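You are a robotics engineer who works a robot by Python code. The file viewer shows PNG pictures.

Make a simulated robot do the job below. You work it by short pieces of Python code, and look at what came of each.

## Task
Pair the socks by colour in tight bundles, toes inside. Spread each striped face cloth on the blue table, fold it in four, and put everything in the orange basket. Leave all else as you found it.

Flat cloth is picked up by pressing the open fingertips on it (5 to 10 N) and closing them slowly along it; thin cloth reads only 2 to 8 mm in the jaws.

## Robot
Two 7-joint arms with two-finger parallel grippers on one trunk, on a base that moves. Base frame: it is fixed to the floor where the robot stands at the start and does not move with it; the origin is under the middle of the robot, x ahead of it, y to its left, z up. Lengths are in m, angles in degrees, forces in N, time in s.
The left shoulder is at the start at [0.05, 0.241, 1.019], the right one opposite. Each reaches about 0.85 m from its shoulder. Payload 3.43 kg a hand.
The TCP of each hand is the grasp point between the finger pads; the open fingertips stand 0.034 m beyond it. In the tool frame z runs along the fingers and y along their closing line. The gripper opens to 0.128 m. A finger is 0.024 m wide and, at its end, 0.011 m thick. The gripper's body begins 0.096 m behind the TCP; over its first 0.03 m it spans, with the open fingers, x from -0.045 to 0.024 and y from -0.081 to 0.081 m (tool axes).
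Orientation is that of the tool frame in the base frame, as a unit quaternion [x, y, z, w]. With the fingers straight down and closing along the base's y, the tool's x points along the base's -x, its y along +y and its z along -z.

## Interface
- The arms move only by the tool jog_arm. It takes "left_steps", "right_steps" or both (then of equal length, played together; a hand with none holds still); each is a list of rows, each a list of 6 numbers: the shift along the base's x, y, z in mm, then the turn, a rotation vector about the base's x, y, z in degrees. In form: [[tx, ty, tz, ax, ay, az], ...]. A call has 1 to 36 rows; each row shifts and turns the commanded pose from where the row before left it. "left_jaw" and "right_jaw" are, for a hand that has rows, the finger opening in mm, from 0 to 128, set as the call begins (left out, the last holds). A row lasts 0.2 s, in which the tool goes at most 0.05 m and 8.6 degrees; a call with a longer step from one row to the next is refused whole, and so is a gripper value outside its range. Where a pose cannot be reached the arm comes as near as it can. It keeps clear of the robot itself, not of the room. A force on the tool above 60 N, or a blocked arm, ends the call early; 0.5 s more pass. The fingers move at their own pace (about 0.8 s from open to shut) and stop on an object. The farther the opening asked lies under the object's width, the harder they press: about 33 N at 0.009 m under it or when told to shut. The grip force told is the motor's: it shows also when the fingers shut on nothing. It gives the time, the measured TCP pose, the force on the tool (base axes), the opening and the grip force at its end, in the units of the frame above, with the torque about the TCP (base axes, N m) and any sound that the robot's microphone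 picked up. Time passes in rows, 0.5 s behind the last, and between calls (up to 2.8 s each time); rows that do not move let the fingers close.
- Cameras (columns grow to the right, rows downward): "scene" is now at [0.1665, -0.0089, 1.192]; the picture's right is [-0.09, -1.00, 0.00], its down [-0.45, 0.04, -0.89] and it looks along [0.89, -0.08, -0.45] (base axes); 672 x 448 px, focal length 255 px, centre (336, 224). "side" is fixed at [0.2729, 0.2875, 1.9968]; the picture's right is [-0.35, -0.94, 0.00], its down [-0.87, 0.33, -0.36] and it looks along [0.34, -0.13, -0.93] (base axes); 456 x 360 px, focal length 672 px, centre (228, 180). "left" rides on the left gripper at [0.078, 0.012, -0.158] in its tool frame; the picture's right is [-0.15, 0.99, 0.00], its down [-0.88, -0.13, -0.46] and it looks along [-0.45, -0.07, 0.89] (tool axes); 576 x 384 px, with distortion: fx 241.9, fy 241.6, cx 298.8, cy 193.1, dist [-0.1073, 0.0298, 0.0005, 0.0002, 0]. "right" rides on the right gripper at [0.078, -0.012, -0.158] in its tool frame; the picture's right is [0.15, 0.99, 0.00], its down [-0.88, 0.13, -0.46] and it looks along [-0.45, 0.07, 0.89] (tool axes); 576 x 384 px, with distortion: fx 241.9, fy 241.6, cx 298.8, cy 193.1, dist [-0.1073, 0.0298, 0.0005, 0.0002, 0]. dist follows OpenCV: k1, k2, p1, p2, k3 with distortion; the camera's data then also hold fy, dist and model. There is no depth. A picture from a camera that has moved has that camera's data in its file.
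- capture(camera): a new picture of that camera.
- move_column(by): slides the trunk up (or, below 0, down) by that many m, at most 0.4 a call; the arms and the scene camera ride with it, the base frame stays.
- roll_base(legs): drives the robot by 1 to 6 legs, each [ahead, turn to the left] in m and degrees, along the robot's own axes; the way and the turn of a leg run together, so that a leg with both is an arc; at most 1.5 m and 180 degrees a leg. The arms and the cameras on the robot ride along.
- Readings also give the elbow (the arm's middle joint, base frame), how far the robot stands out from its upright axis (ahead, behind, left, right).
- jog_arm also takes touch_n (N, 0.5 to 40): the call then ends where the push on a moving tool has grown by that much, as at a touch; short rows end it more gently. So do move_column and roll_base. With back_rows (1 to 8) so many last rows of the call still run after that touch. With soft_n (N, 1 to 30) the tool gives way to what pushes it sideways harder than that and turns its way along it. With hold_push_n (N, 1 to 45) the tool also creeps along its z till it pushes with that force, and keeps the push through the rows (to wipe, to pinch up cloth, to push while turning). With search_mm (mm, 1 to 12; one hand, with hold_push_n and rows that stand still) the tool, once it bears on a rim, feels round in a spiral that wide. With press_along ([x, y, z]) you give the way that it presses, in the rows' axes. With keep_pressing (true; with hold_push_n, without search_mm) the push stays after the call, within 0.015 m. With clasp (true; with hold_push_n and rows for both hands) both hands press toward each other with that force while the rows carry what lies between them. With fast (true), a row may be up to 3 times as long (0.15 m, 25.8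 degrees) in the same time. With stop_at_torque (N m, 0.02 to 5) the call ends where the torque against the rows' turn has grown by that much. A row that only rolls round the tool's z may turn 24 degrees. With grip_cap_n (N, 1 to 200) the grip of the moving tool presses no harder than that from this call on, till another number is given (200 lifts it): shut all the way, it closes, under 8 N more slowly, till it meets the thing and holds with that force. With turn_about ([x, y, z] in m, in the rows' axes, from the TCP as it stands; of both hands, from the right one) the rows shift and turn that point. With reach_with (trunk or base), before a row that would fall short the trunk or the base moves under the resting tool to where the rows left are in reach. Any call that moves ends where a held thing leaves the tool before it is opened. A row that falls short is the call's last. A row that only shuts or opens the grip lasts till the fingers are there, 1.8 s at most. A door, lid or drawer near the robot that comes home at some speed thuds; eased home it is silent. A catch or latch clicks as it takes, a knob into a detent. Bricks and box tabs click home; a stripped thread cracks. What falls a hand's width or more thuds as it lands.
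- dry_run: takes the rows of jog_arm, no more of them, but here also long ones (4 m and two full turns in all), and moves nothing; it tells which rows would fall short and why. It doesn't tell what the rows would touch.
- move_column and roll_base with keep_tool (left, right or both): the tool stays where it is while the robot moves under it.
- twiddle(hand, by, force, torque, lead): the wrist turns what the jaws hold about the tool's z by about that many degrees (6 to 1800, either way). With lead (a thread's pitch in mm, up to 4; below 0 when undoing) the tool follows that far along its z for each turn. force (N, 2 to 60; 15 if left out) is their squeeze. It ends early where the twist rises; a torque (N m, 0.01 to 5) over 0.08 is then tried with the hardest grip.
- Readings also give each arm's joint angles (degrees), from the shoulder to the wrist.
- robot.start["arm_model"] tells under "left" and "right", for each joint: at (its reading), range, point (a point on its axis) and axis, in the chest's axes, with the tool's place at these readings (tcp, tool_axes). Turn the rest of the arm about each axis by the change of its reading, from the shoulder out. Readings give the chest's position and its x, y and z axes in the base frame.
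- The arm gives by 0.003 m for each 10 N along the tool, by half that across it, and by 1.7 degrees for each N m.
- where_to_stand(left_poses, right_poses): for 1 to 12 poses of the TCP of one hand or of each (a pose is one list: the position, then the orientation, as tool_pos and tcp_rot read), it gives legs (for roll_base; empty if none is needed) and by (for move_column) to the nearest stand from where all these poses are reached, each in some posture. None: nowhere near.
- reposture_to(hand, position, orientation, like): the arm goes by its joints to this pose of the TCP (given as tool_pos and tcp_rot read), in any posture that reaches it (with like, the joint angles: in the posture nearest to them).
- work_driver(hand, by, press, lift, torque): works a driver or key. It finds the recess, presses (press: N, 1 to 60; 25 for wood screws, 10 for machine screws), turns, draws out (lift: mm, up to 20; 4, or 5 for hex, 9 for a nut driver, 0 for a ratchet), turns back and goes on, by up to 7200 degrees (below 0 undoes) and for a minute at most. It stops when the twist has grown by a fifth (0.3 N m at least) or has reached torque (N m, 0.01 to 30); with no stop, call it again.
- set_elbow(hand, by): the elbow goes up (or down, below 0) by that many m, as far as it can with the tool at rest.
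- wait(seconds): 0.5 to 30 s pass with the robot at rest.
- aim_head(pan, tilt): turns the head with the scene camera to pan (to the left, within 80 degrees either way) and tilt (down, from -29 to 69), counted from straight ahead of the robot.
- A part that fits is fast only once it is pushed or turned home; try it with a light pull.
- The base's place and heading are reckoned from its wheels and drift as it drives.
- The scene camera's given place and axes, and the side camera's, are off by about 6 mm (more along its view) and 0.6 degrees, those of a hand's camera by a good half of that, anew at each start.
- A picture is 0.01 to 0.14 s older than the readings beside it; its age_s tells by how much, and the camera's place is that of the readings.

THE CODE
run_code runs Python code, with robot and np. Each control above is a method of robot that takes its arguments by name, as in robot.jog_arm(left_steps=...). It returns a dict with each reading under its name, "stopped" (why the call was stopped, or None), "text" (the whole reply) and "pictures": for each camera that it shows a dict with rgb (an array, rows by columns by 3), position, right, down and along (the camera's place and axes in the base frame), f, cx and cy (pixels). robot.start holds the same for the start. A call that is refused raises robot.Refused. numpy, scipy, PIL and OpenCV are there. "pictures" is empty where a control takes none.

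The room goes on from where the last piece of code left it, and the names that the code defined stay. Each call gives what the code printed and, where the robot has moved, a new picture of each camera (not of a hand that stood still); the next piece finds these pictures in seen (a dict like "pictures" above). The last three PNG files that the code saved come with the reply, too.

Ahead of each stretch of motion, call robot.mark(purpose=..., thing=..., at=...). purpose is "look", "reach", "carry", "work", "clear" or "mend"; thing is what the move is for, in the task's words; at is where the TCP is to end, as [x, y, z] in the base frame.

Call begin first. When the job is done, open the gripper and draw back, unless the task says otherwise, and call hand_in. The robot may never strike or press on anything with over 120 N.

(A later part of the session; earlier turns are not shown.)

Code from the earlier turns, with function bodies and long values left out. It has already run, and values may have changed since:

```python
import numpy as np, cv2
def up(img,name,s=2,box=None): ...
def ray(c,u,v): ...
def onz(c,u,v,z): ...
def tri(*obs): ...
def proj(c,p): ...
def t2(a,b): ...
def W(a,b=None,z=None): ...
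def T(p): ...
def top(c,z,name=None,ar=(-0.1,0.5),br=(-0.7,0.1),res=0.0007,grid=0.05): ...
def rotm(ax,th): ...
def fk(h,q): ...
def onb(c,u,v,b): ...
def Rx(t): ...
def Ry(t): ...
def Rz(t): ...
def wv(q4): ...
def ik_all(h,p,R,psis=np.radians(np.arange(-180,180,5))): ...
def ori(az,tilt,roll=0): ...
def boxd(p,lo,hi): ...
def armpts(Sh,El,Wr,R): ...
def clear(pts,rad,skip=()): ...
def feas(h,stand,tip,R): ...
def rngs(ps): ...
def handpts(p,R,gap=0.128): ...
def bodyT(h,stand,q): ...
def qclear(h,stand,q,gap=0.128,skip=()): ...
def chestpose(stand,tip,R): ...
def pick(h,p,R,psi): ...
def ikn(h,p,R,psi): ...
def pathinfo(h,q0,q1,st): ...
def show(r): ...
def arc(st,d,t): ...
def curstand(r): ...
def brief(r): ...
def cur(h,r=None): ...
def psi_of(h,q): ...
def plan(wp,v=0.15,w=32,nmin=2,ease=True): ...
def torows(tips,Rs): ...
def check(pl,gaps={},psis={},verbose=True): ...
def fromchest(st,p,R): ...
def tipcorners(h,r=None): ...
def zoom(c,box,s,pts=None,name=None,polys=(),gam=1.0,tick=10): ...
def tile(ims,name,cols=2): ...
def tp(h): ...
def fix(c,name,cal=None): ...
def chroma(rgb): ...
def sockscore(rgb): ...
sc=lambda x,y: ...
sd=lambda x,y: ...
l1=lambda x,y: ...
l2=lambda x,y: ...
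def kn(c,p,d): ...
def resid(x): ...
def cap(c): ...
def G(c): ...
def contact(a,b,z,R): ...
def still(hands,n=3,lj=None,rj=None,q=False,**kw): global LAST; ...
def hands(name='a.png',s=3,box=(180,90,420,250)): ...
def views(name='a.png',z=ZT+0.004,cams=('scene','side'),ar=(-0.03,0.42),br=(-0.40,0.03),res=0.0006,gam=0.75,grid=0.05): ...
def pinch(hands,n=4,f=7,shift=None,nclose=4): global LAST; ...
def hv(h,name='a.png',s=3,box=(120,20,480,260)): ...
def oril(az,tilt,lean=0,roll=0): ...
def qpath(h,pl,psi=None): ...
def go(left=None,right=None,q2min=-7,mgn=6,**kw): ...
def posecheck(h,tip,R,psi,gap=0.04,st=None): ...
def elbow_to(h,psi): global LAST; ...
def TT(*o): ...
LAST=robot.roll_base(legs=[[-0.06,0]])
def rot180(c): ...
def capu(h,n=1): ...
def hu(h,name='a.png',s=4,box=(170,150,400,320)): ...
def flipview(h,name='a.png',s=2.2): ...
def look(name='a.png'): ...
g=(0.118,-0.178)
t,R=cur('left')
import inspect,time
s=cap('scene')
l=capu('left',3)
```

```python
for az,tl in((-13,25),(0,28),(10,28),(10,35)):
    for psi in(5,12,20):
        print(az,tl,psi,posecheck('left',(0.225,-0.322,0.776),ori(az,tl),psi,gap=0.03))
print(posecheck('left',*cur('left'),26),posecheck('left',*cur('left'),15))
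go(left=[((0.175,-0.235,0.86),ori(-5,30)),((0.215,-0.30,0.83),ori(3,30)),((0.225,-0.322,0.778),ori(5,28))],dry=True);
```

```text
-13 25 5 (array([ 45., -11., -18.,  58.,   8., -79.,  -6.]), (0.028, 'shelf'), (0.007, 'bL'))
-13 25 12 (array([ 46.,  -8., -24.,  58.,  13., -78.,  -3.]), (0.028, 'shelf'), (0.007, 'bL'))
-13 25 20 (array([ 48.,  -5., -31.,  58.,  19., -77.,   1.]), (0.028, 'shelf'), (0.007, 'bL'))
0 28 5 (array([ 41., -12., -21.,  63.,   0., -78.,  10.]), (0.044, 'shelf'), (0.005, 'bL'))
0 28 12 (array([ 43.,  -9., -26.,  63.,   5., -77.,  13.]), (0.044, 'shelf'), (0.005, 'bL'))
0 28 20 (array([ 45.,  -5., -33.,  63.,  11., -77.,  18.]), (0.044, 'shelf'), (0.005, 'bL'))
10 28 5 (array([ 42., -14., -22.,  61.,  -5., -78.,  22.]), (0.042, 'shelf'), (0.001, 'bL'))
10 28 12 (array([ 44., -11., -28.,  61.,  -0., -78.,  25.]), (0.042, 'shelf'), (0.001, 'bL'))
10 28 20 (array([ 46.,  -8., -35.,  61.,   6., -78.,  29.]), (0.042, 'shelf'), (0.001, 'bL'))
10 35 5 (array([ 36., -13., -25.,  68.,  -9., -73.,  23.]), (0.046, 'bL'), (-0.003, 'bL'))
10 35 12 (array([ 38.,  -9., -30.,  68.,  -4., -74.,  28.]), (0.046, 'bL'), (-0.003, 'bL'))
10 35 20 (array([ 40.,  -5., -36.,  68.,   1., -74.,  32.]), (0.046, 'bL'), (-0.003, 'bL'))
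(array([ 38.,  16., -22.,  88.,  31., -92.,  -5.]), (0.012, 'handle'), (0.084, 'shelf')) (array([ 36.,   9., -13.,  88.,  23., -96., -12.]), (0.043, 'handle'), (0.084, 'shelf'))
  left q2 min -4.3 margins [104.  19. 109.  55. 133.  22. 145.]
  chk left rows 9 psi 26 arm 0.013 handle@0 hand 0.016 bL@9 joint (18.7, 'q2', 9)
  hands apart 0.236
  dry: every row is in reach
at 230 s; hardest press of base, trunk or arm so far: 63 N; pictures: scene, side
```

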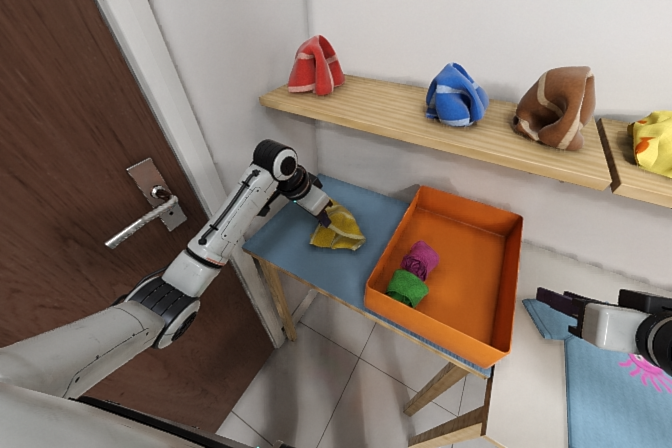

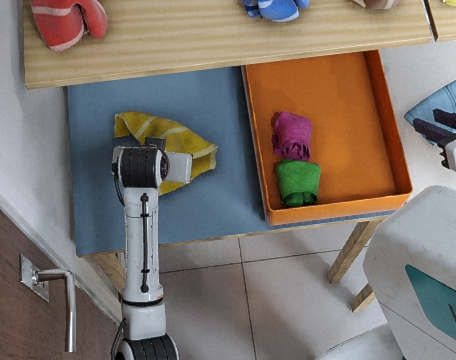

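```python
robot.mark(purpose='work',thing='yellow face cloth',at=list(W(np.array([0.215,-0.31,0.81]))))
elbow_to('left',16)
go(left=[((0.178,-0.232,0.86),ori(-10,28)),((0.222,-0.29,0.835),ori(-7,29)),((0.235,-0.312,0.782),ori(-5,28))],v=0.13)
look('y0.png')
l=capu('left',2);zoom(l,(80,100,500,384),2.5,name='l0.png',tick=50);
```

```text
elbow by -0.0114 psi 19 None
  chk left rows 9 psi 19 arm 0.023 shelf@7 hand 0.028 bL@9 joint (18.1, 'q2', 9)
  hands apart 0.260
t 232.7 stopped None stand [-0.403 -0.505 15.12   1.168]
  left tip [ 0.235  -0.3117  0.7811] az/tilt [-5.6 28. ] F [-0.   1.8  3.1] gap 0.0044 grip 25.4 q [45.6, -6.9, -26.3, 60.0, 11.4, -76.0, 6.6] elb [-0.182 -0.243  0.966]
  right tip [ 0.1319 -0.6755  0.8901] az/tilt [20.2 44.2] F [-0.   2.9 -1.6] gap 0.032 grip 0.1 q [25.2, 81.3, -42.5, 136.8, 34.5, -57.3, 61.1] elb [-0.175 -1.009  1.12 ]
   left joints allow a turn about the tool's z of [210.0, -60.0]
   hardest press of base, trunk or arm so far 63 N
   stops so far 2
  psi [15, 89]
at 233 s; hardest press of base, trunk or arm so far: 63 N; pictures: scene, left, side, y0.png, l0.png
```

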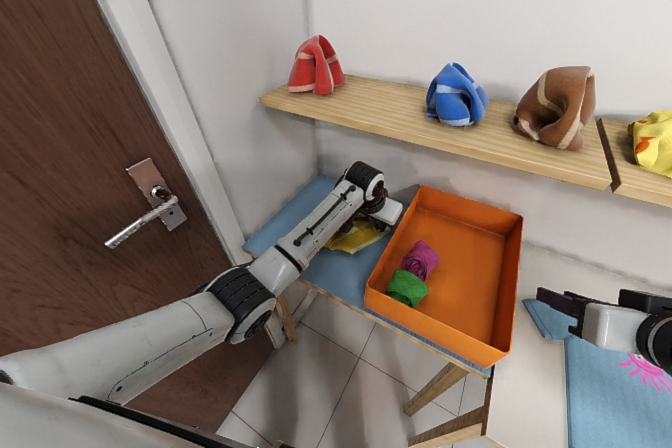

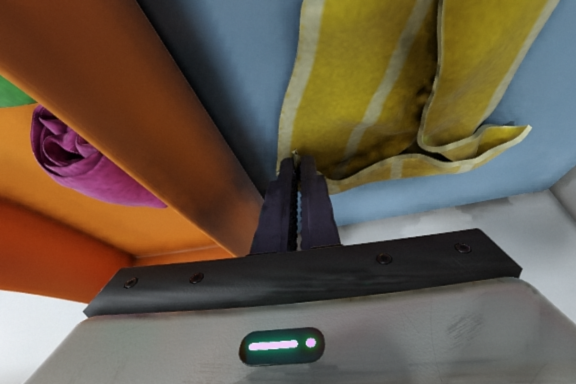

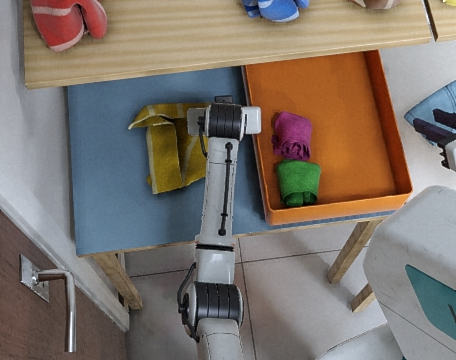

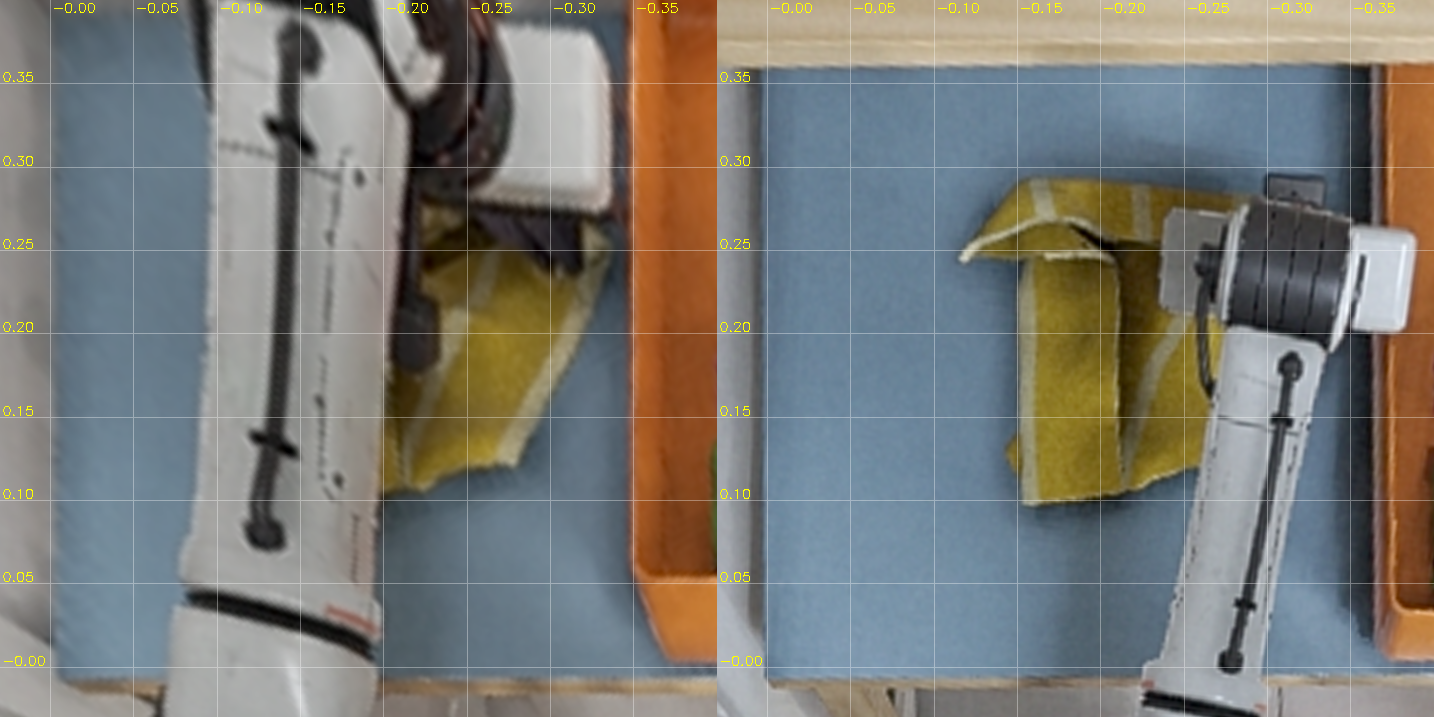

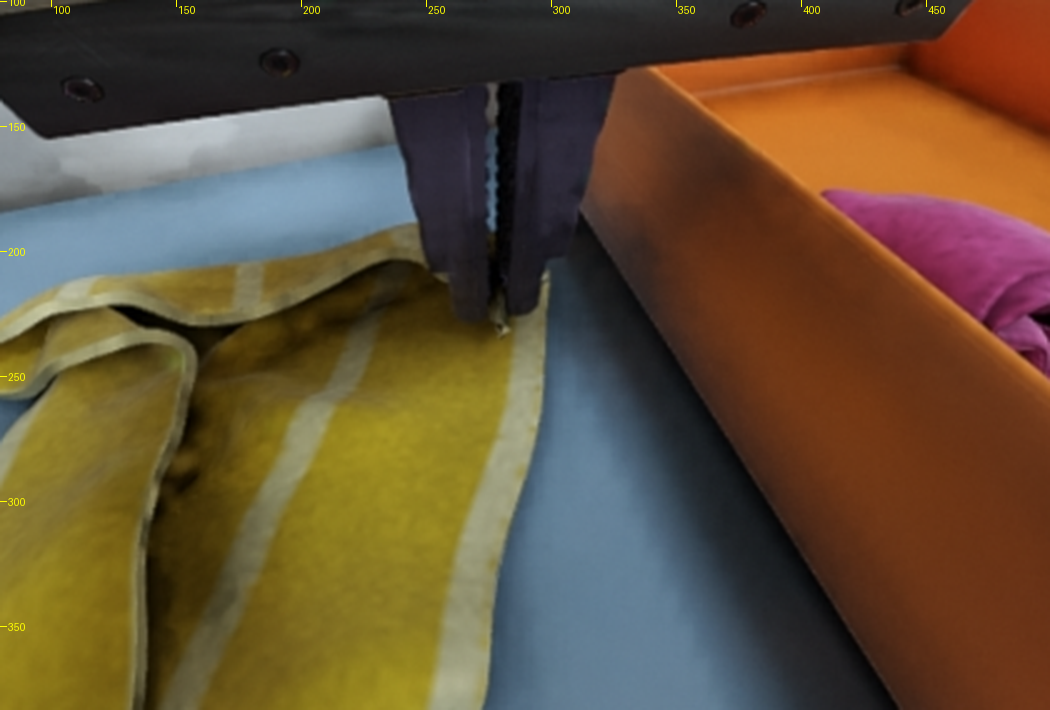

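```python
R=ori(-5,28)
go(left=[((0.225,-0.308,0.7685),R),((0.195,-0.303,0.7665),R),((0.165,-0.298,0.7665),R)],v=0.07,q2min=-9)
look('y0.png')
l=capu('left',2);zoom(l,(20,100,440,384),2.5,name='l0.png',tick=50);
```

```text
chk left rows 7 psi 15 arm 0.032 shelf@0 hand 0.027 bL@4 joint (16.1, 'q2', 0)
  hands apart 0.261
t 234.3 stopped None stand [-0.403 -0.506 15.12   1.168]
  left tip [ 0.1656 -0.299   0.7692] az/tilt [-4.5 28.1] F [0.3 3.6 4. ] gap 0.0044 grip 24.6 q [32.3, -0.6, -27.1, 82.5, 10.2, -83.7, 8.4] elb [-0.24  -0.225  0.915]
  right tip [ 0.1318 -0.6757  0.8901] az/tilt [20.2 44.2] F [ 0.1  2.9 -1.6] gap 0.032 grip 0.1 q [25.2, 81.4, -42.5, 136.8, 34.5, -57.3, 61.1] elb [-0.175 -1.009  1.12 ]
   left joints allow a turn about the tool's z of [240.0, -70.0]
   hardest press of base, trunk or arm so far 63 N
   stops so far 2
  psi [14, 90]
at 234 s; hardest press of base, trunk or arm so far: 63 N; pictures: scene, left, side, y0.png, l0.png
```

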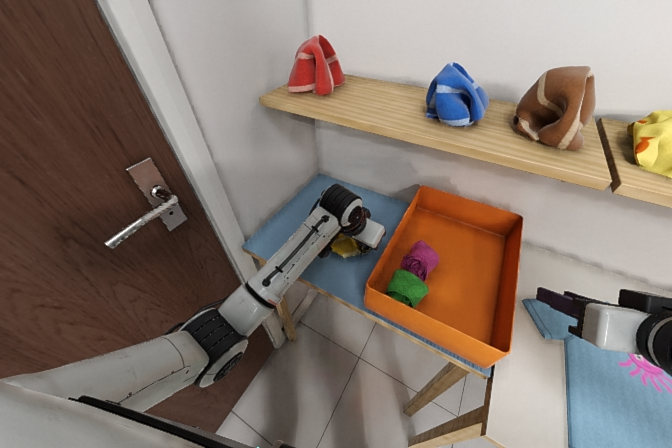

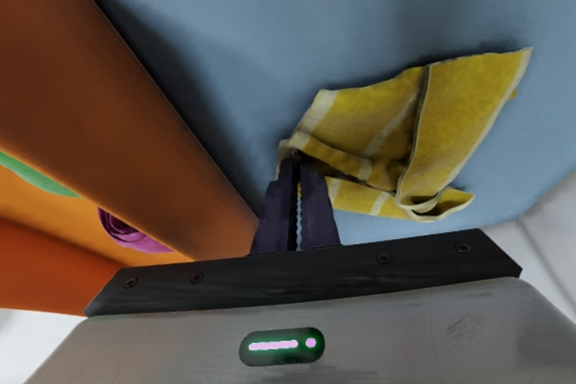

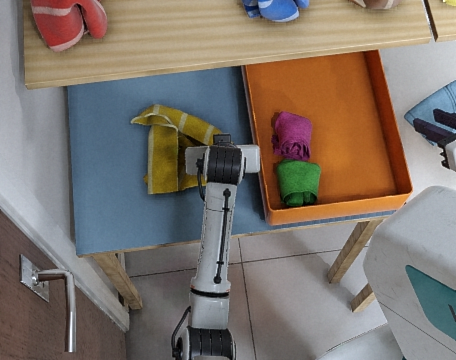

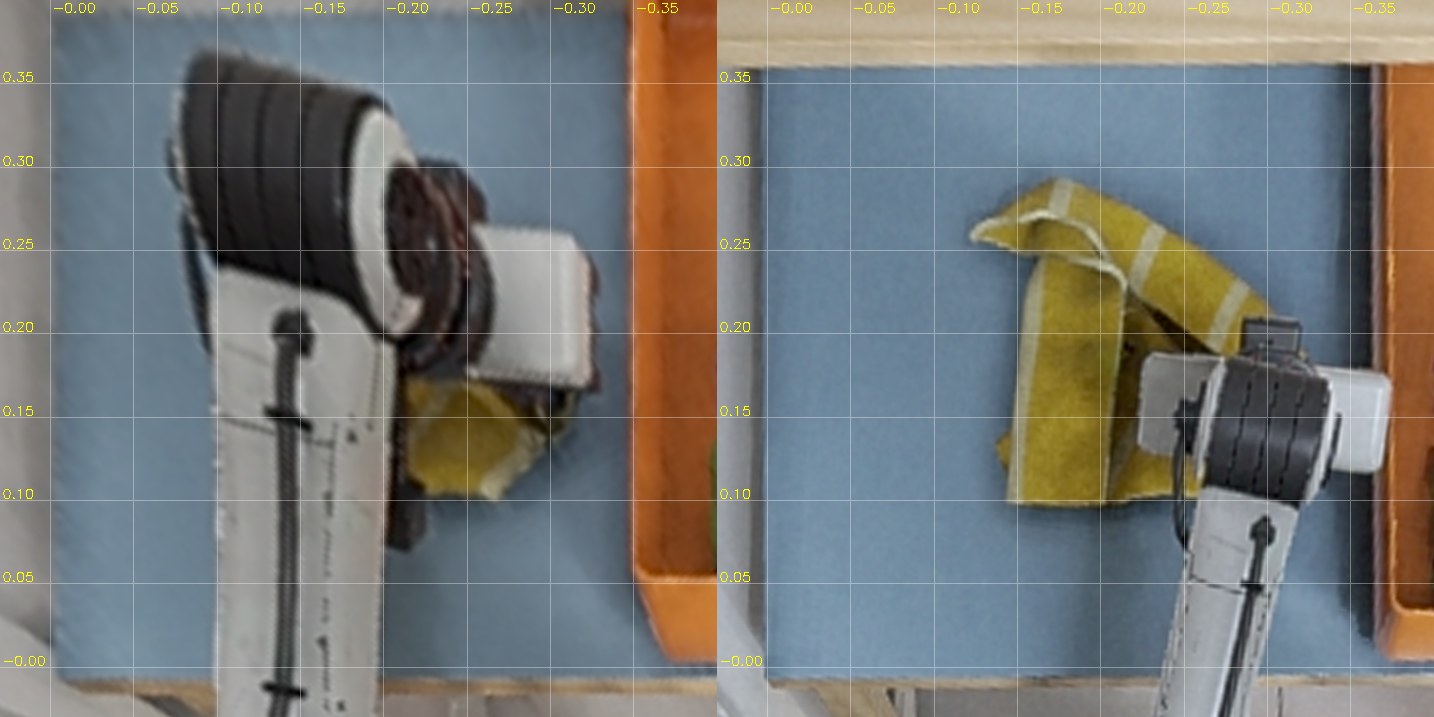

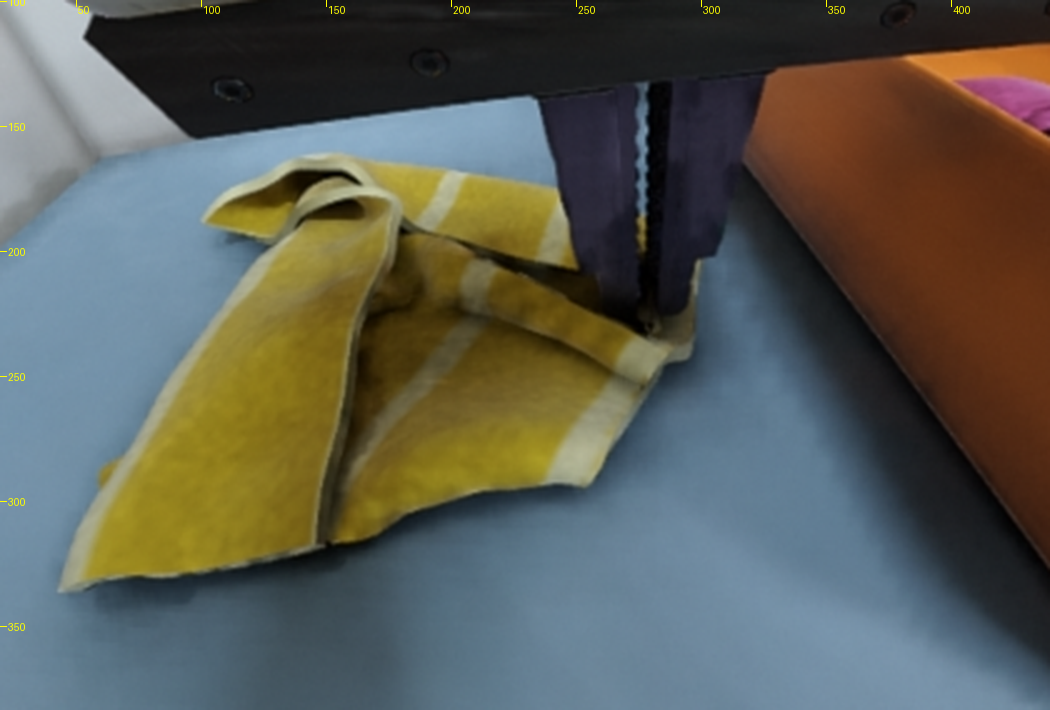

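```python
go(left=[((0.18,-0.308,0.805),ori(-5,28)),((0.215,-0.32,0.805),ori(-5,29)),((0.238,-0.32,0.773),ori(-5,30))],v=0.10,q2min=-9)
look('y0.png')
l=capu('left',2);zoom(l,(20,100,440,384),2.5,name='l0.png',tick=50);
```

```text
chk left rows 7 psi 14 arm 0.038 shelf@5 hand 0.020 bL@5 joint (15.8, 'q2', 7)
  hands apart 0.251
t 236.2 stopped None stand [-0.403 -0.505 15.12   1.168]
  left tip [ 0.2373 -0.3193  0.7708] az/tilt [-5.2 29.4] F [-0.1  3.5  3.2] gap 0.0044 grip 25.1 q [44.2, -7.4, -26.8, 59.6, 10.0, -73.0, 7.4] elb [-0.186 -0.248  0.961]
  right tip [ 0.1319 -0.6755  0.8902] az/tilt [20.2 44.2] F [-0.   2.9 -1.6] gap 0.032 grip 0.0 q [25.2, 81.3, -42.5, 136.8, 34.5, -57.3, 61.1] elb [-0.174 -1.009  1.12 ]
   left joints allow a turn about the tool's z of [210.0, -50.0]
   hardest press of base, trunk or arm so far 63 N
   stops so far 2
  psi [14, 89]
at 236 s; hardest press of base, trunk or arm so far: 63 N; pictures: scene, left, side, y0.png, l0.png
```

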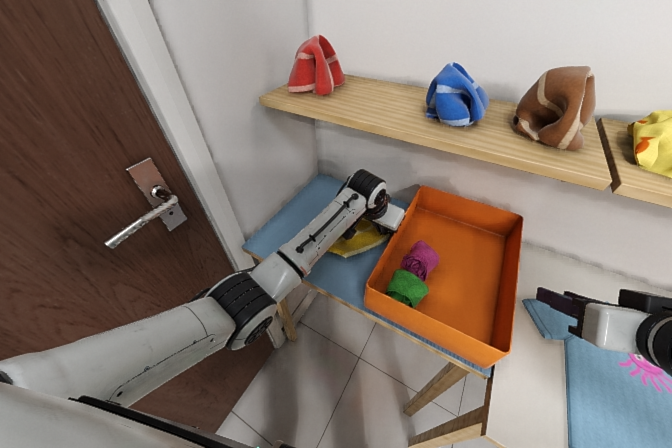

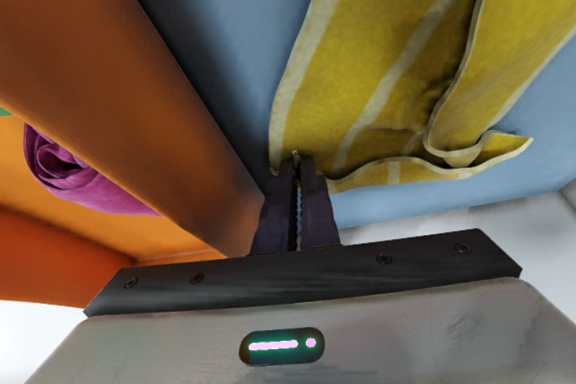

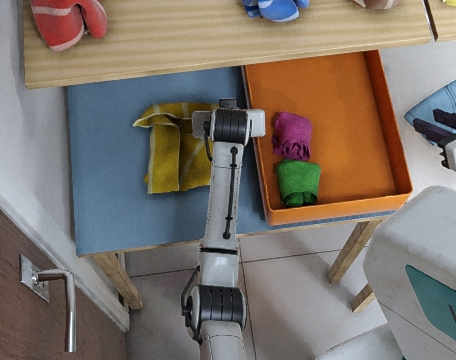

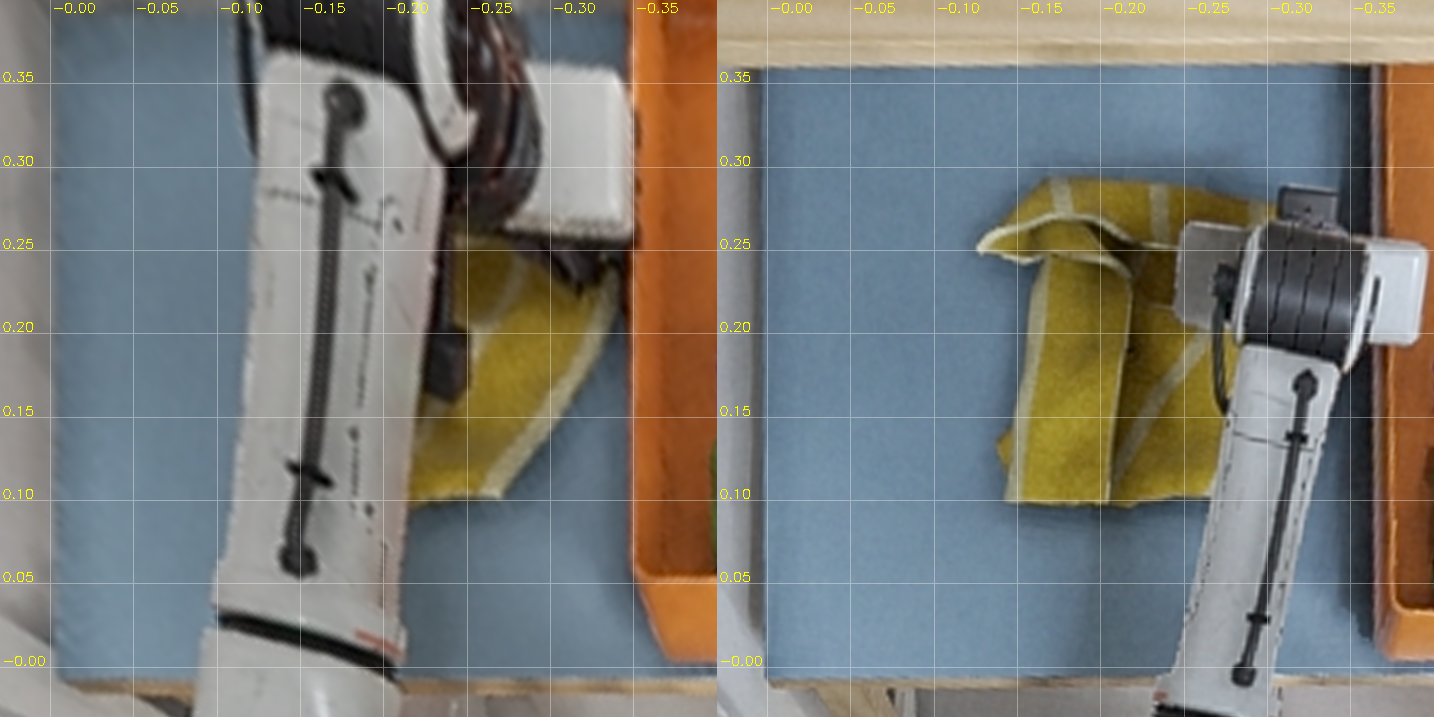

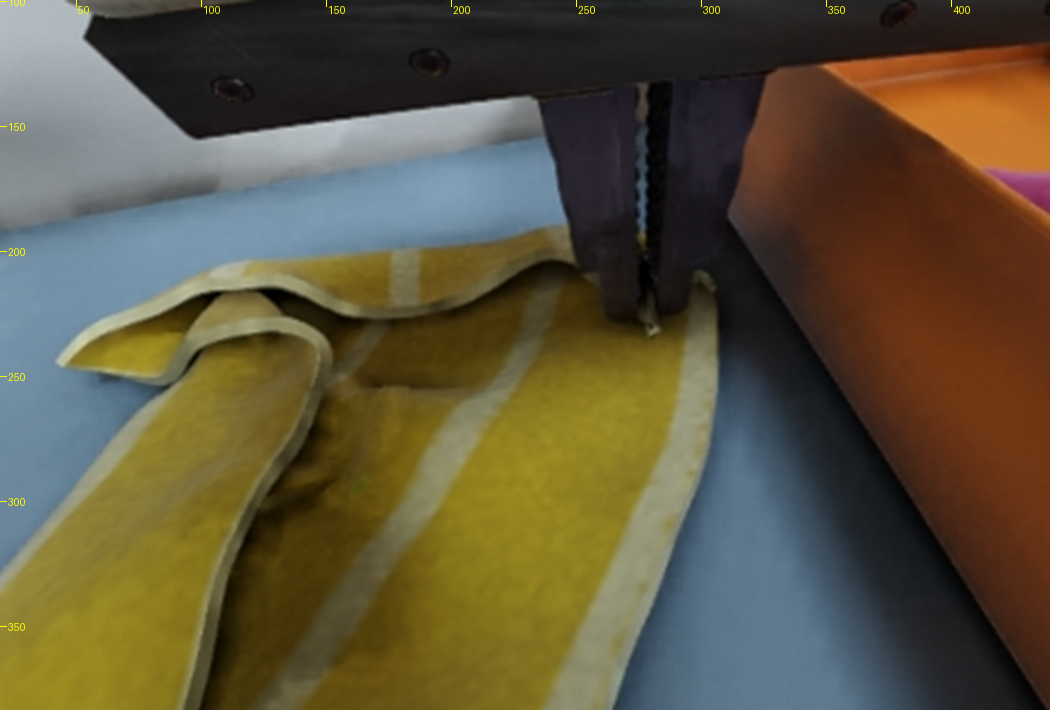

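```python
robot.mark(purpose='reach',thing='yellow face cloth',at=list(W(np.array([0.20,-0.12,0.86]))))
R=ori(-5,30)
go(left=[((0.236,-0.319,0.774),R)],lj=30,hold=1,q2min=-9,quiet=True)
go(left=[((0.225,-0.312,0.805),R),((0.205,-0.24,0.845),ori(-3,33)),((0.20,-0.125,0.835),ori(0,35))],lj=36,v=0.16,q2min=-9)
look('y0.png')
l=capu('left',2);zoom(l,(150,100,570,384),2.5,name='l0.png',tick=50);
```

```text
chk left rows 9 psi 14 arm 0.029 handle@9 hand 0.006 bL@0 joint (15.9, 'q2', 0)
  hands apart 0.254
t 239.2 stopped None stand [-0.403 -0.505 15.12   1.168]
  left tip [ 0.2006 -0.1253  0.8356] az/tilt [-0.3 35.2] F [0.2 1.3 1.4] gap 0.0364 grip 0.0 q [39.2, 11.8, -13.1, 79.4, 21.6, -80.3, -3.6] elb [-0.233 -0.148  0.944]
  right tip [ 0.132  -0.6756  0.8901] az/tilt [20.1 44.1] F [ 0.1  2.9 -1.6] gap 0.032 grip 0.1 q [25.2, 81.4, -42.5, 136.8, 34.5, -57.3, 61.1] elb [-0.175 -1.009  1.12 ]
   left joints allow a turn about the tool's z of [200.0, -130.0]
   hardest press of base, trunk or arm so far 63 N
   stops so far 2
  psi [18, 90]
at 239 s; hardest press of base, trunk or arm so far: 63 N; pictures: scene, left, side, y0.png, l0.png
```

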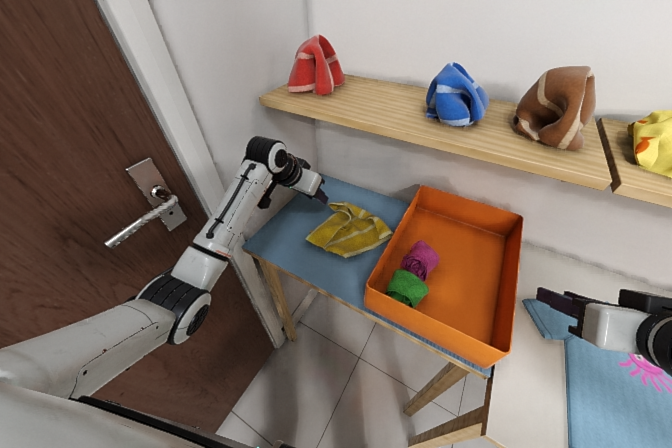

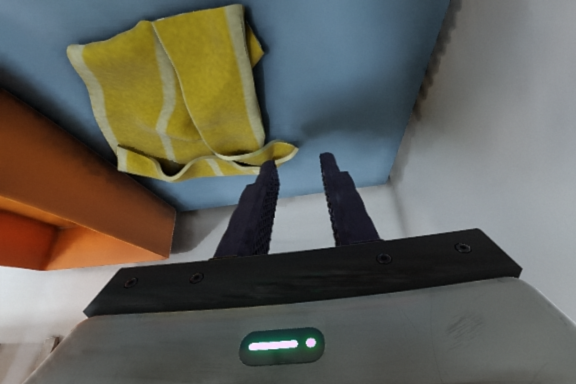

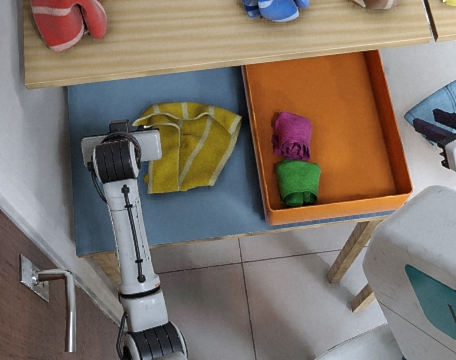

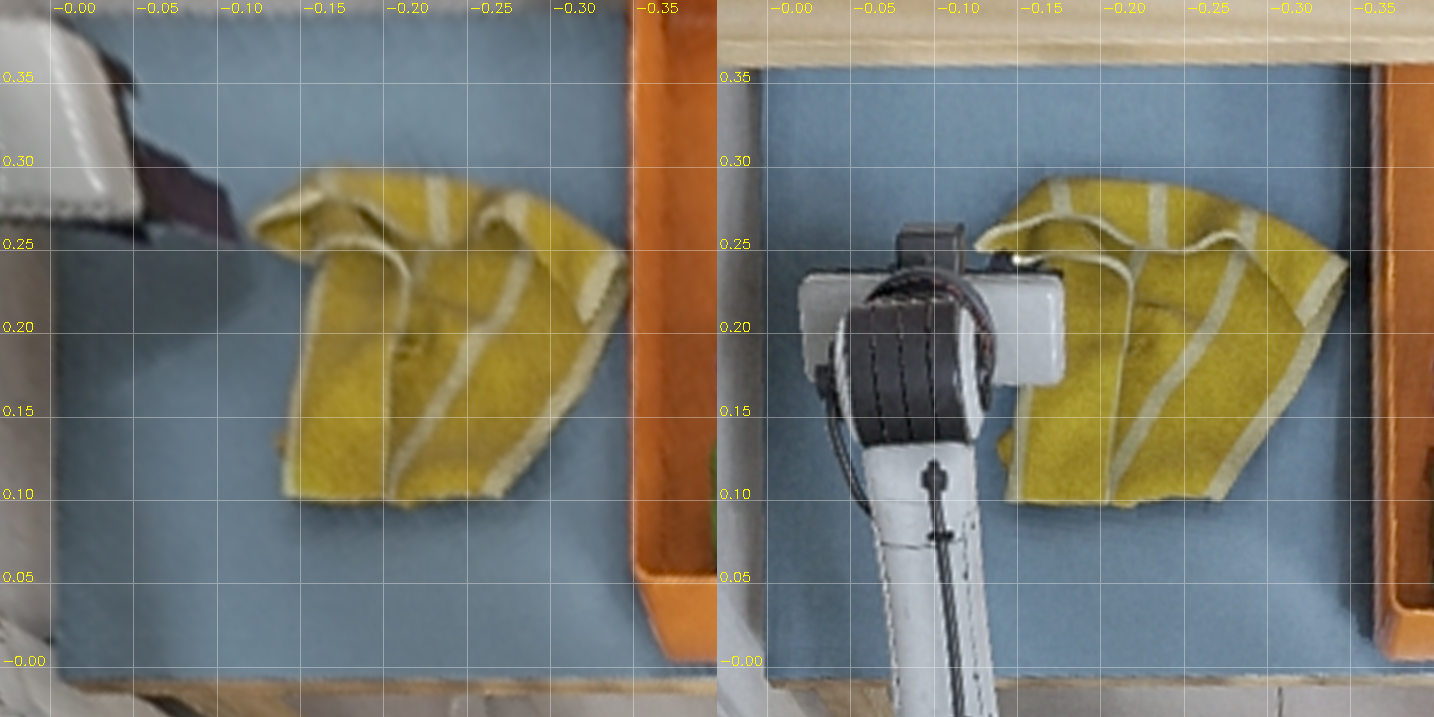

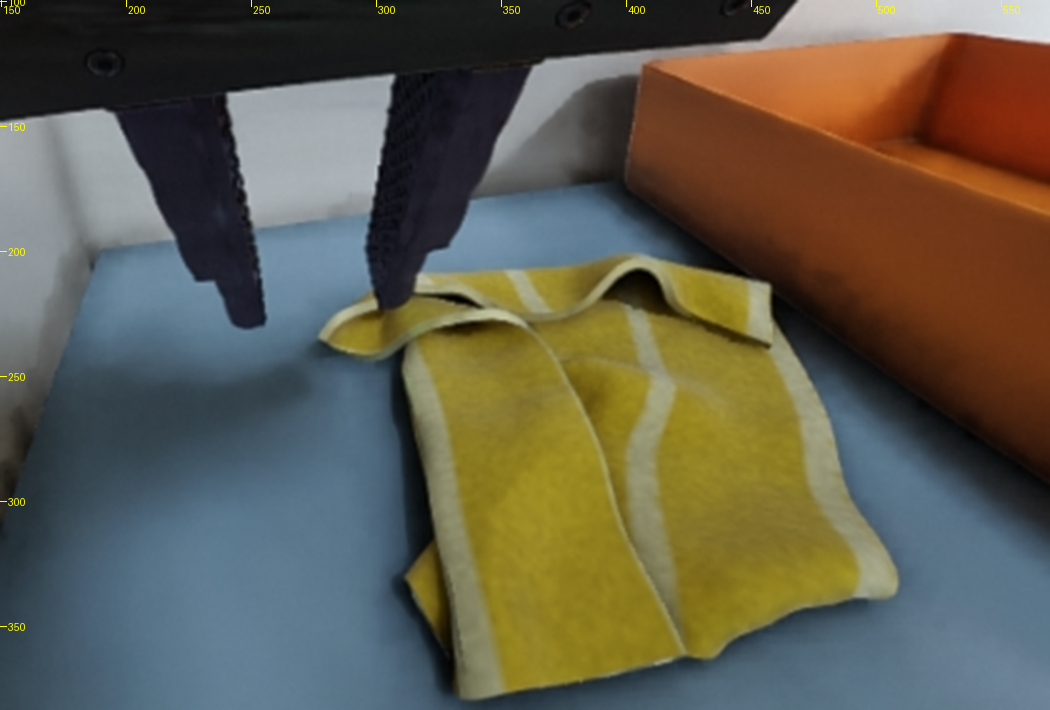

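```python
l=capu('left',4);s=capu('scene',4);d=capu('side',4)
tile([zoom(l,(265,195,335,255),8,tick=10),zoom(l,(395,190,475,250),8,tick=10),zoom(d,(125,92,175,140),10,tick=10),zoom(d,(200,95,250,140),10,tick=10)],'a.png',cols=2)
zoom(s,(315,190,400,262),10,tick=10,name='b.png')
for az,tl,ln in((15,38,0),(15,30,0),(5,30,0),(0,35,0),(10,25,0),(20,25,0),(10,33,8),(0,25,0)):
    R=oril(az,tl,ln);print(az,tl,ln,posecheck('right',contact(0.213,-0.319,0.766,R),R,90,gap=0.028))
```

```text
15 38 0 (array([  73.,    2., -100.,   64.,   40.,  -62.,   81.]), (0.036, 'bL'), (-0.003, 'bL'))
15 30 0 (array([ 75.,  -1., -98.,  55.,  53., -62.,  69.]), (0.05, 'bL'), (0.001, 'bL'))
5 30 0 (array([ 75.,  -6., -98.,  49.,  53., -66.,  77.]), (0.055, 'bL'), (0.006, 'bL'))
0 35 0 (array([  74.,   -7., -100.,   50.,   45.,  -68.,   87.]), (0.051, 'bL'), (0.009, 'bL'))
10 25 0 (array([ 76.,  -6., -97.,  45.,  61., -64.,  66.]), (0.034, 'shelf'), (0.006, 'bL'))
20 25 0 (array([ 76.,  -2., -97.,  49.,  62., -61.,  56.]), (0.031, 'shelf'), (0.002, 'bL'))
10 33 8 (array([ 74.,   4., -99.,  63.,  47., -58.,  83.]), (0.042, 'bL'), (-0.009, 'bL'))
0 25 0 (array([ 76., -11., -98.,  38.,  60., -67.,  73.]), (0.035, 'shelf'), (0.009, 'bL'))
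at 239 s; hardest press of base, trunk or arm so far: 63 N; pictures: a.png, b.png
```

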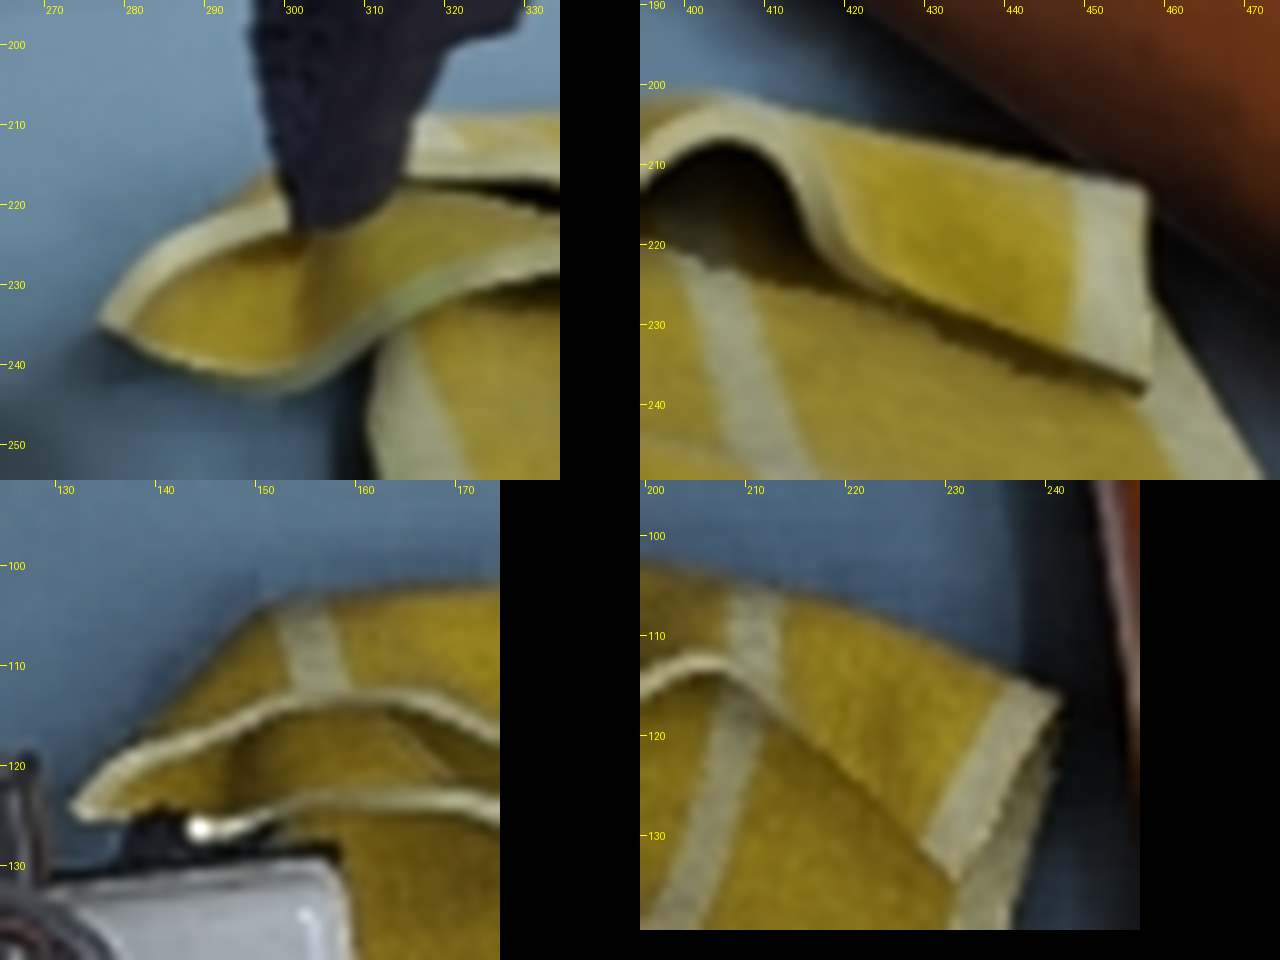

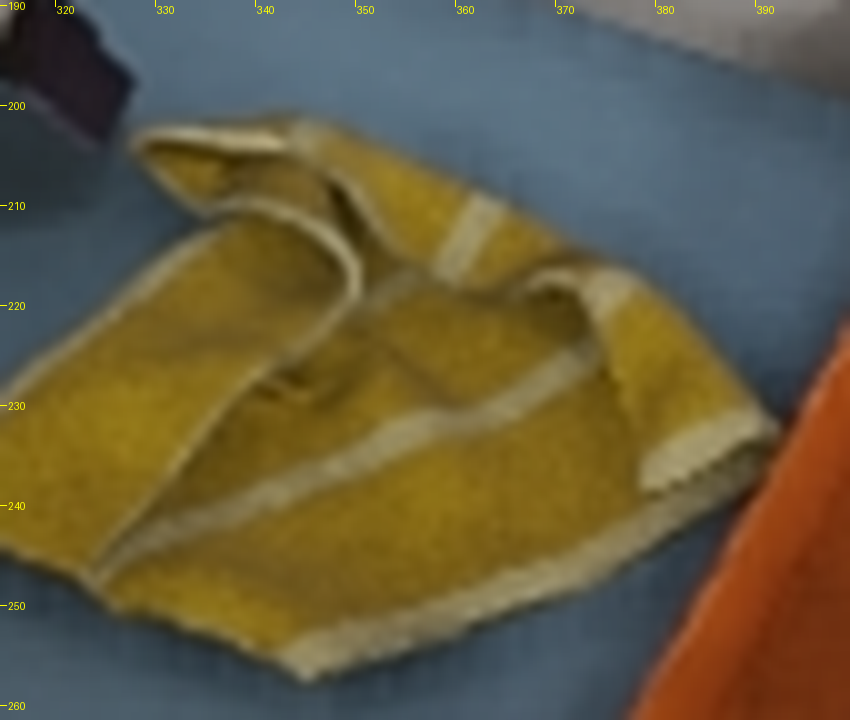

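```python
print('A',TT((l,276.5,234.5),(d,131.7,124),(s,327.5,203.7)))
print('B',TT((l,457.5,237.5),(d,231.5,134.5),(s,378.7,238.7)))
print('Bfold',TT((l,457.5,213),(d,241.5,113),(s,392,232)))
print('arch',TT((l,405,205),(d,206,113),(s,370,217)))
print('A top stripe',TT((l,319,215),(d,156,113.5),(s,345,204.5)))
print('A lower',TT((l,298,242),(d,143,127),(s,334,210.5)))
for az,tl,ro in((0,30,0),(-10,25,0),(0,20,90),(0,20,-90),(-30,25,0),(20,30,90),(20,30,-90)):
    R=ori(az,tl,ro);print(az,tl,ro,posecheck('left',(0.255,-0.135,0.768),R,12,gap=0.034))
```

```text
A (array([ 0.2475, -0.1265,  0.7775]), [0.0008, 0.0012, 0.0009])
B (array([ 0.202 , -0.3221,  0.7695]), [0.0002, 0.0008, 0.0007])
Bfold (array([ 0.2388, -0.3479,  0.7769]), [0.0036, 0.0046, 0.0026])
arch (array([ 0.2411, -0.2755,  0.7975]), [0.0014, 0.0017, 0.0015])
A top stripe (array([ 0.2613, -0.1792,  0.7864]), [0.0011, 0.003, 0.0026])
A lower (array([ 0.2459, -0.1495,  0.762 ]), [0.0016, 0.0034, 0.0019])
0 30 0 (array([ 51.,   3., -12.,  46.,  16., -67.,  -9.]), (0.037, 'shelf'), (0.066, 'wall'))
-10 25 0 (array([ 60.,   2., -12.,  30.,  21., -67., -23.]), (0.016, 'shelf'), (0.052, 'wall'))
0 20 90 None
0 20 -90 None
-30 25 0 None
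20 30 90 (array([ 51.,  -1., -15.,  47.,   3., -68., -72.]), (0.033, 'shelf'), (0.072, 'wall'))
20 30 -90 (array([ 51.,  -1., -15.,  47.,   3., -68., 108.]), (0.033, 'shelf'), (0.086, 'table'))
at 239 s; hardest press of base, trunk or arm so far: 63 N; pictures: none, as the robot has not moved
```

```python
RB=ori(3,30);RA=ori(-2,29,-90)
tB=contact(0.2035,-0.3205,0.7650,RB);tA=np.array([0.2535,-0.135,0.774])
LW=[((0.21,-0.125,0.835),ori(0,33,-35)),((0.228,-0.13,0.83),ori(-1,31,-70)),(tA+[-0.012,0,0.032],RA)]
RW=[((0.155,-0.52,0.915),ori(14,40)),((0.18,-0.345,0.88),ori(6,33)),(tB+[-0.012,0,0.028],RB)]
go(left=LW,right=RW,lj=30,rj=32,v=0.2,w=38,dry=True)
check({'left':([tA],[RA]),'right':([tB],[RB])},{'left':30,'right':32})
# raised, stretched
for ro in(-90,):
  for tl in(55,65,75):
    for a in (0.06,0.10):
        print(tl,a,posecheck('left',(a,-0.08,1.01),ori(10,tl,ro),10,gap=0.004),posecheck('right',(a,-0.31,1.01),ori(15,tl),85,gap=0.004))
```

```text
left q2 min 7.0 margins [105.  30. 130.  54. 142.  34.  89.]
  chk left rows 14 psi 18 arm 0.017 handle@6 hand 0.034 shelf@8 joint (30.0, 'q2', 14)
  chk right rows 14 psi 90 arm 0.059 shelf@11 hand 0.000 bL@12 joint (7.2, 'q4', 1)
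  hands apart -0.002
  dry: every row is in reach
  chk left rows 0 psi 18 arm 0.029 shelf@0 hand 0.091 shelf@0 joint (28.4, 'q2', 0)
  chk right rows 0 psi 90 arm 0.054 bL@0 hand 0.004 bL@0 joint (17.4, 'q2', 0)
  hands apart -0.002
55 0.06 (array([ 24.,  15.,   8., 130.,  21., -99.,  91.]), (0.021, 'handle'), (0.008, 'handle')) (array([  86.,   -0.,  -87.,  110.,   33., -108.,   98.]), (0.103, 'shelf'), (0.119, 'shelf'))
55 0.1 (array([ 29.,  14.,   4., 122.,  18., -95.,  91.]), (0.021, 'handle'), (0.018, 'handle')) (array([  86.,    3.,  -87.,  106.,   32., -102.,   94.]), (0.097, 'shelf'), (0.084, 'shelf'))
65 0.06 (array([ 14.,  13.,  10., 134.,  21., -83.,  89.]), (0.029, 'handle'), (0.008, 'handle')) (array([  82.,   -1.,  -93.,  112.,   18., -112.,  100.]), (0.102, 'shelf'), (0.121, 'shelf'))
65 0.1 (array([ 19.,  13.,   6., 126.,  18., -80.,  90.]), (0.027, 'handle'), (0.013, 'handle')) (array([  82.,    3.,  -92.,  109.,   18., -105.,   97.]), (0.096, 'shelf'), (0.086, 'shelf'))
75 0.06 (array([  3.,  10.,  12., 134.,  22., -64.,  85.]), (0.02, 'handle'), (0.007, 'handle')) (array([  78.,   -2.,  -99.,  112.,    4., -114.,  101.]), (0.106, 'shelf'), (0.122, 'shelf'))
75 0.1 (array([ 10.,  11.,   7., 127.,  18., -63.,  87.]), (0.021, 'handle'), (0.013, 'handle')) (array([  78.,    2.,  -97.,  109.,    3., -107.,   98.]), (0.099, 'shelf'), (0.088, 'shelf'))
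at 239 s; hardest press of base, trunk or arm so far: 63 N; pictures: scene, side
```

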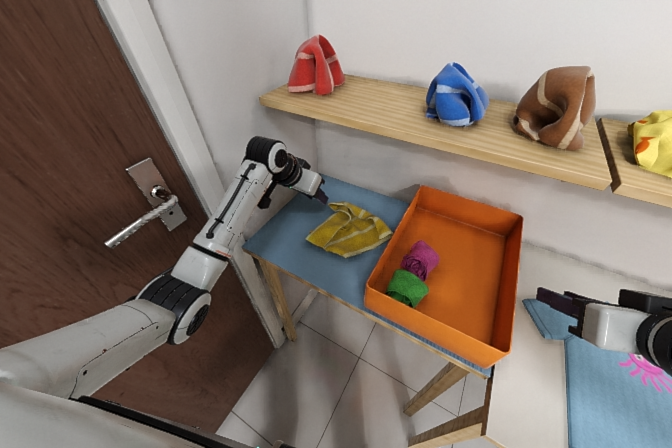

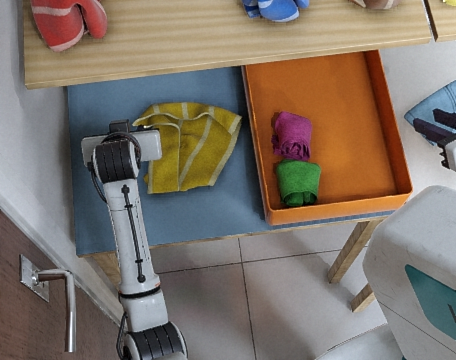

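```python
RB=ori(1,30);RA=ori(0,30,-100)
tB=contact(0.2035,-0.3205,0.7650,RB)
LW=[((0.21,-0.12,0.835),ori(0,34,-35)),((0.225,-0.115,0.83),ori(0,32,-70)),((0.24,-0.11,0.82),RA)]
RW=[((0.16,-0.51,0.915),ori(12,40)),((0.182,-0.328,0.878),ori(3,32)),(tB+[-0.010,0.002,0.022],RB)]
robot.mark(purpose='reach',thing='yellow face cloth',at=list(W(tB-0.034*RB[:,2])))
pl=go(left=LW,right=RW,lj=30,rj=32,v=0.2,w=38,dry=True)
for ro in (-90,-100,-115):
    print(ro);check({'left':([tA],[ori(0,30,ro)]),'right':([tB],[RB])},{'left':30,'right':4})
```

```text
left q2 min 8.9 margins [105.  32. 132.  55. 142.  35.  79.]
  chk left rows 16 psi 18 arm 0.014 handle@11 hand 0.035 shelf@9 joint (31.9, 'q2', 16)
  chk right rows 16 psi 90 arm 0.056 shelf@11 hand 0.006 bL@13 joint (7.2, 'q4', 0)
  hands apart 0.014
  dry: every row is in reach
-90
  chk left rows 0 psi 18 arm 0.034 shelf@0 hand 0.092 table@0 joint (28.4, 'q2', 0)
  chk right rows 0 psi 90 arm 0.056 bL@0 hand 0.019 bL@0 joint (16.3, 'q2', 0)
  hands apart -0.008
-100
  chk left rows 0 psi 18 arm 0.034 shelf@0 hand 0.084 shelf@0 joint (28.4, 'q2', 0)
  chk right rows 0 psi 90 arm 0.056 bL@0 hand 0.019 bL@0 joint (16.3, 'q2', 0)
  hands apart -0.001
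-115
  chk left rows 0 psi 18 arm 0.034 shelf@0 hand 0.073 shelf@0 joint (28.4, 'q2', 0)
  chk right rows 0 psi 90 arm 0.056 bL@0 hand 0.019 bL@0 joint (16.3, 'q2', 0)
  hands apart 0.017
at 239 s; hardest press of base, trunk or arm so far: 63 N; pictures: scene, side
```

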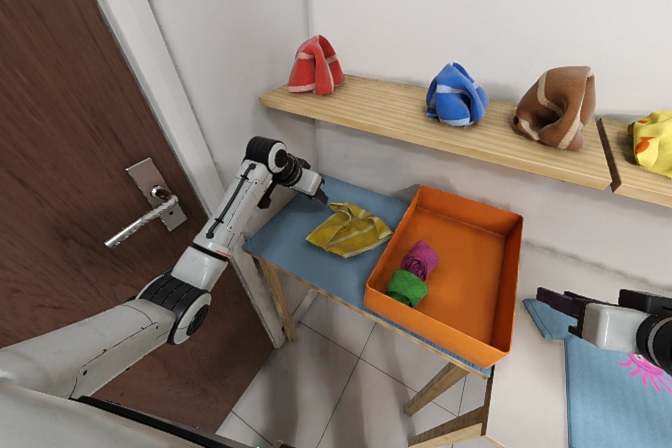

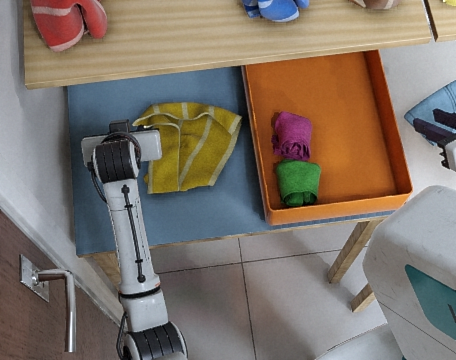

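```python
elbow_to('left',4)
RA=ori(0,30,-115)
LW=[((0.21,-0.12,0.835),ori(0,34,-42)),((0.225,-0.12,0.83),ori(0,32,-85)),((0.242,-0.125,0.812),RA)]
go(left=LW,right=RW,lj=30,rj=32,v=0.2,w=40)
l=capu('left',3);r=capu('right',3)
tile([zoom(l,(170,130,400,320),4,gam=.7,tick=20),zoom(r,(190,130,420,320),4,gam=.7,tick=20)],'a.png')
```

```text
elbow by -0.0079 psi 14 None
  chk left rows 16 psi 14 arm 0.020 shelf@16 hand 0.034 shelf@8 joint (29.0, 'q2', 16)
  chk right rows 16 psi 90 arm 0.056 shelf@12 hand 0.007 bL@14 joint (7.2, 'q4', 0)
  hands apart 0.009
t 243.5 stopped None stand [-0.403 -0.505 15.12   1.168]
  left tip [ 0.2419 -0.1254  0.8119] az/tilt [ 0.3 30.1] F [-0.7  1.4  1.3] gap 0.0303 grip 0.1 q [50.7, -10.5, 18.6, 57.1, -9.2, -76.9, 90.6] elb [-0.164 -0.243  0.989]
  right tip [ 0.2024 -0.3186  0.7915] az/tilt [ 0.5 30. ] F [-0.3  0.2  0.9] gap 0.032 grip 0.2 q [58.0, -8.8, -62.0, 54.7, 17.6, -83.3, 67.8] elb [-0.056 -0.594  1.015]
   left joints allow a turn about the tool's z of [300.0, -50.0]
   right joints allow a turn about the tool's z of [80.0, -260.0]
   hardest press of base, trunk or arm so far 63 N
   stops so far 2
  psi [-21, 47]
at 244 s; hardest press of base, trunk or arm so far: 63 N; pictures: scene, right, left, side, a.png
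```

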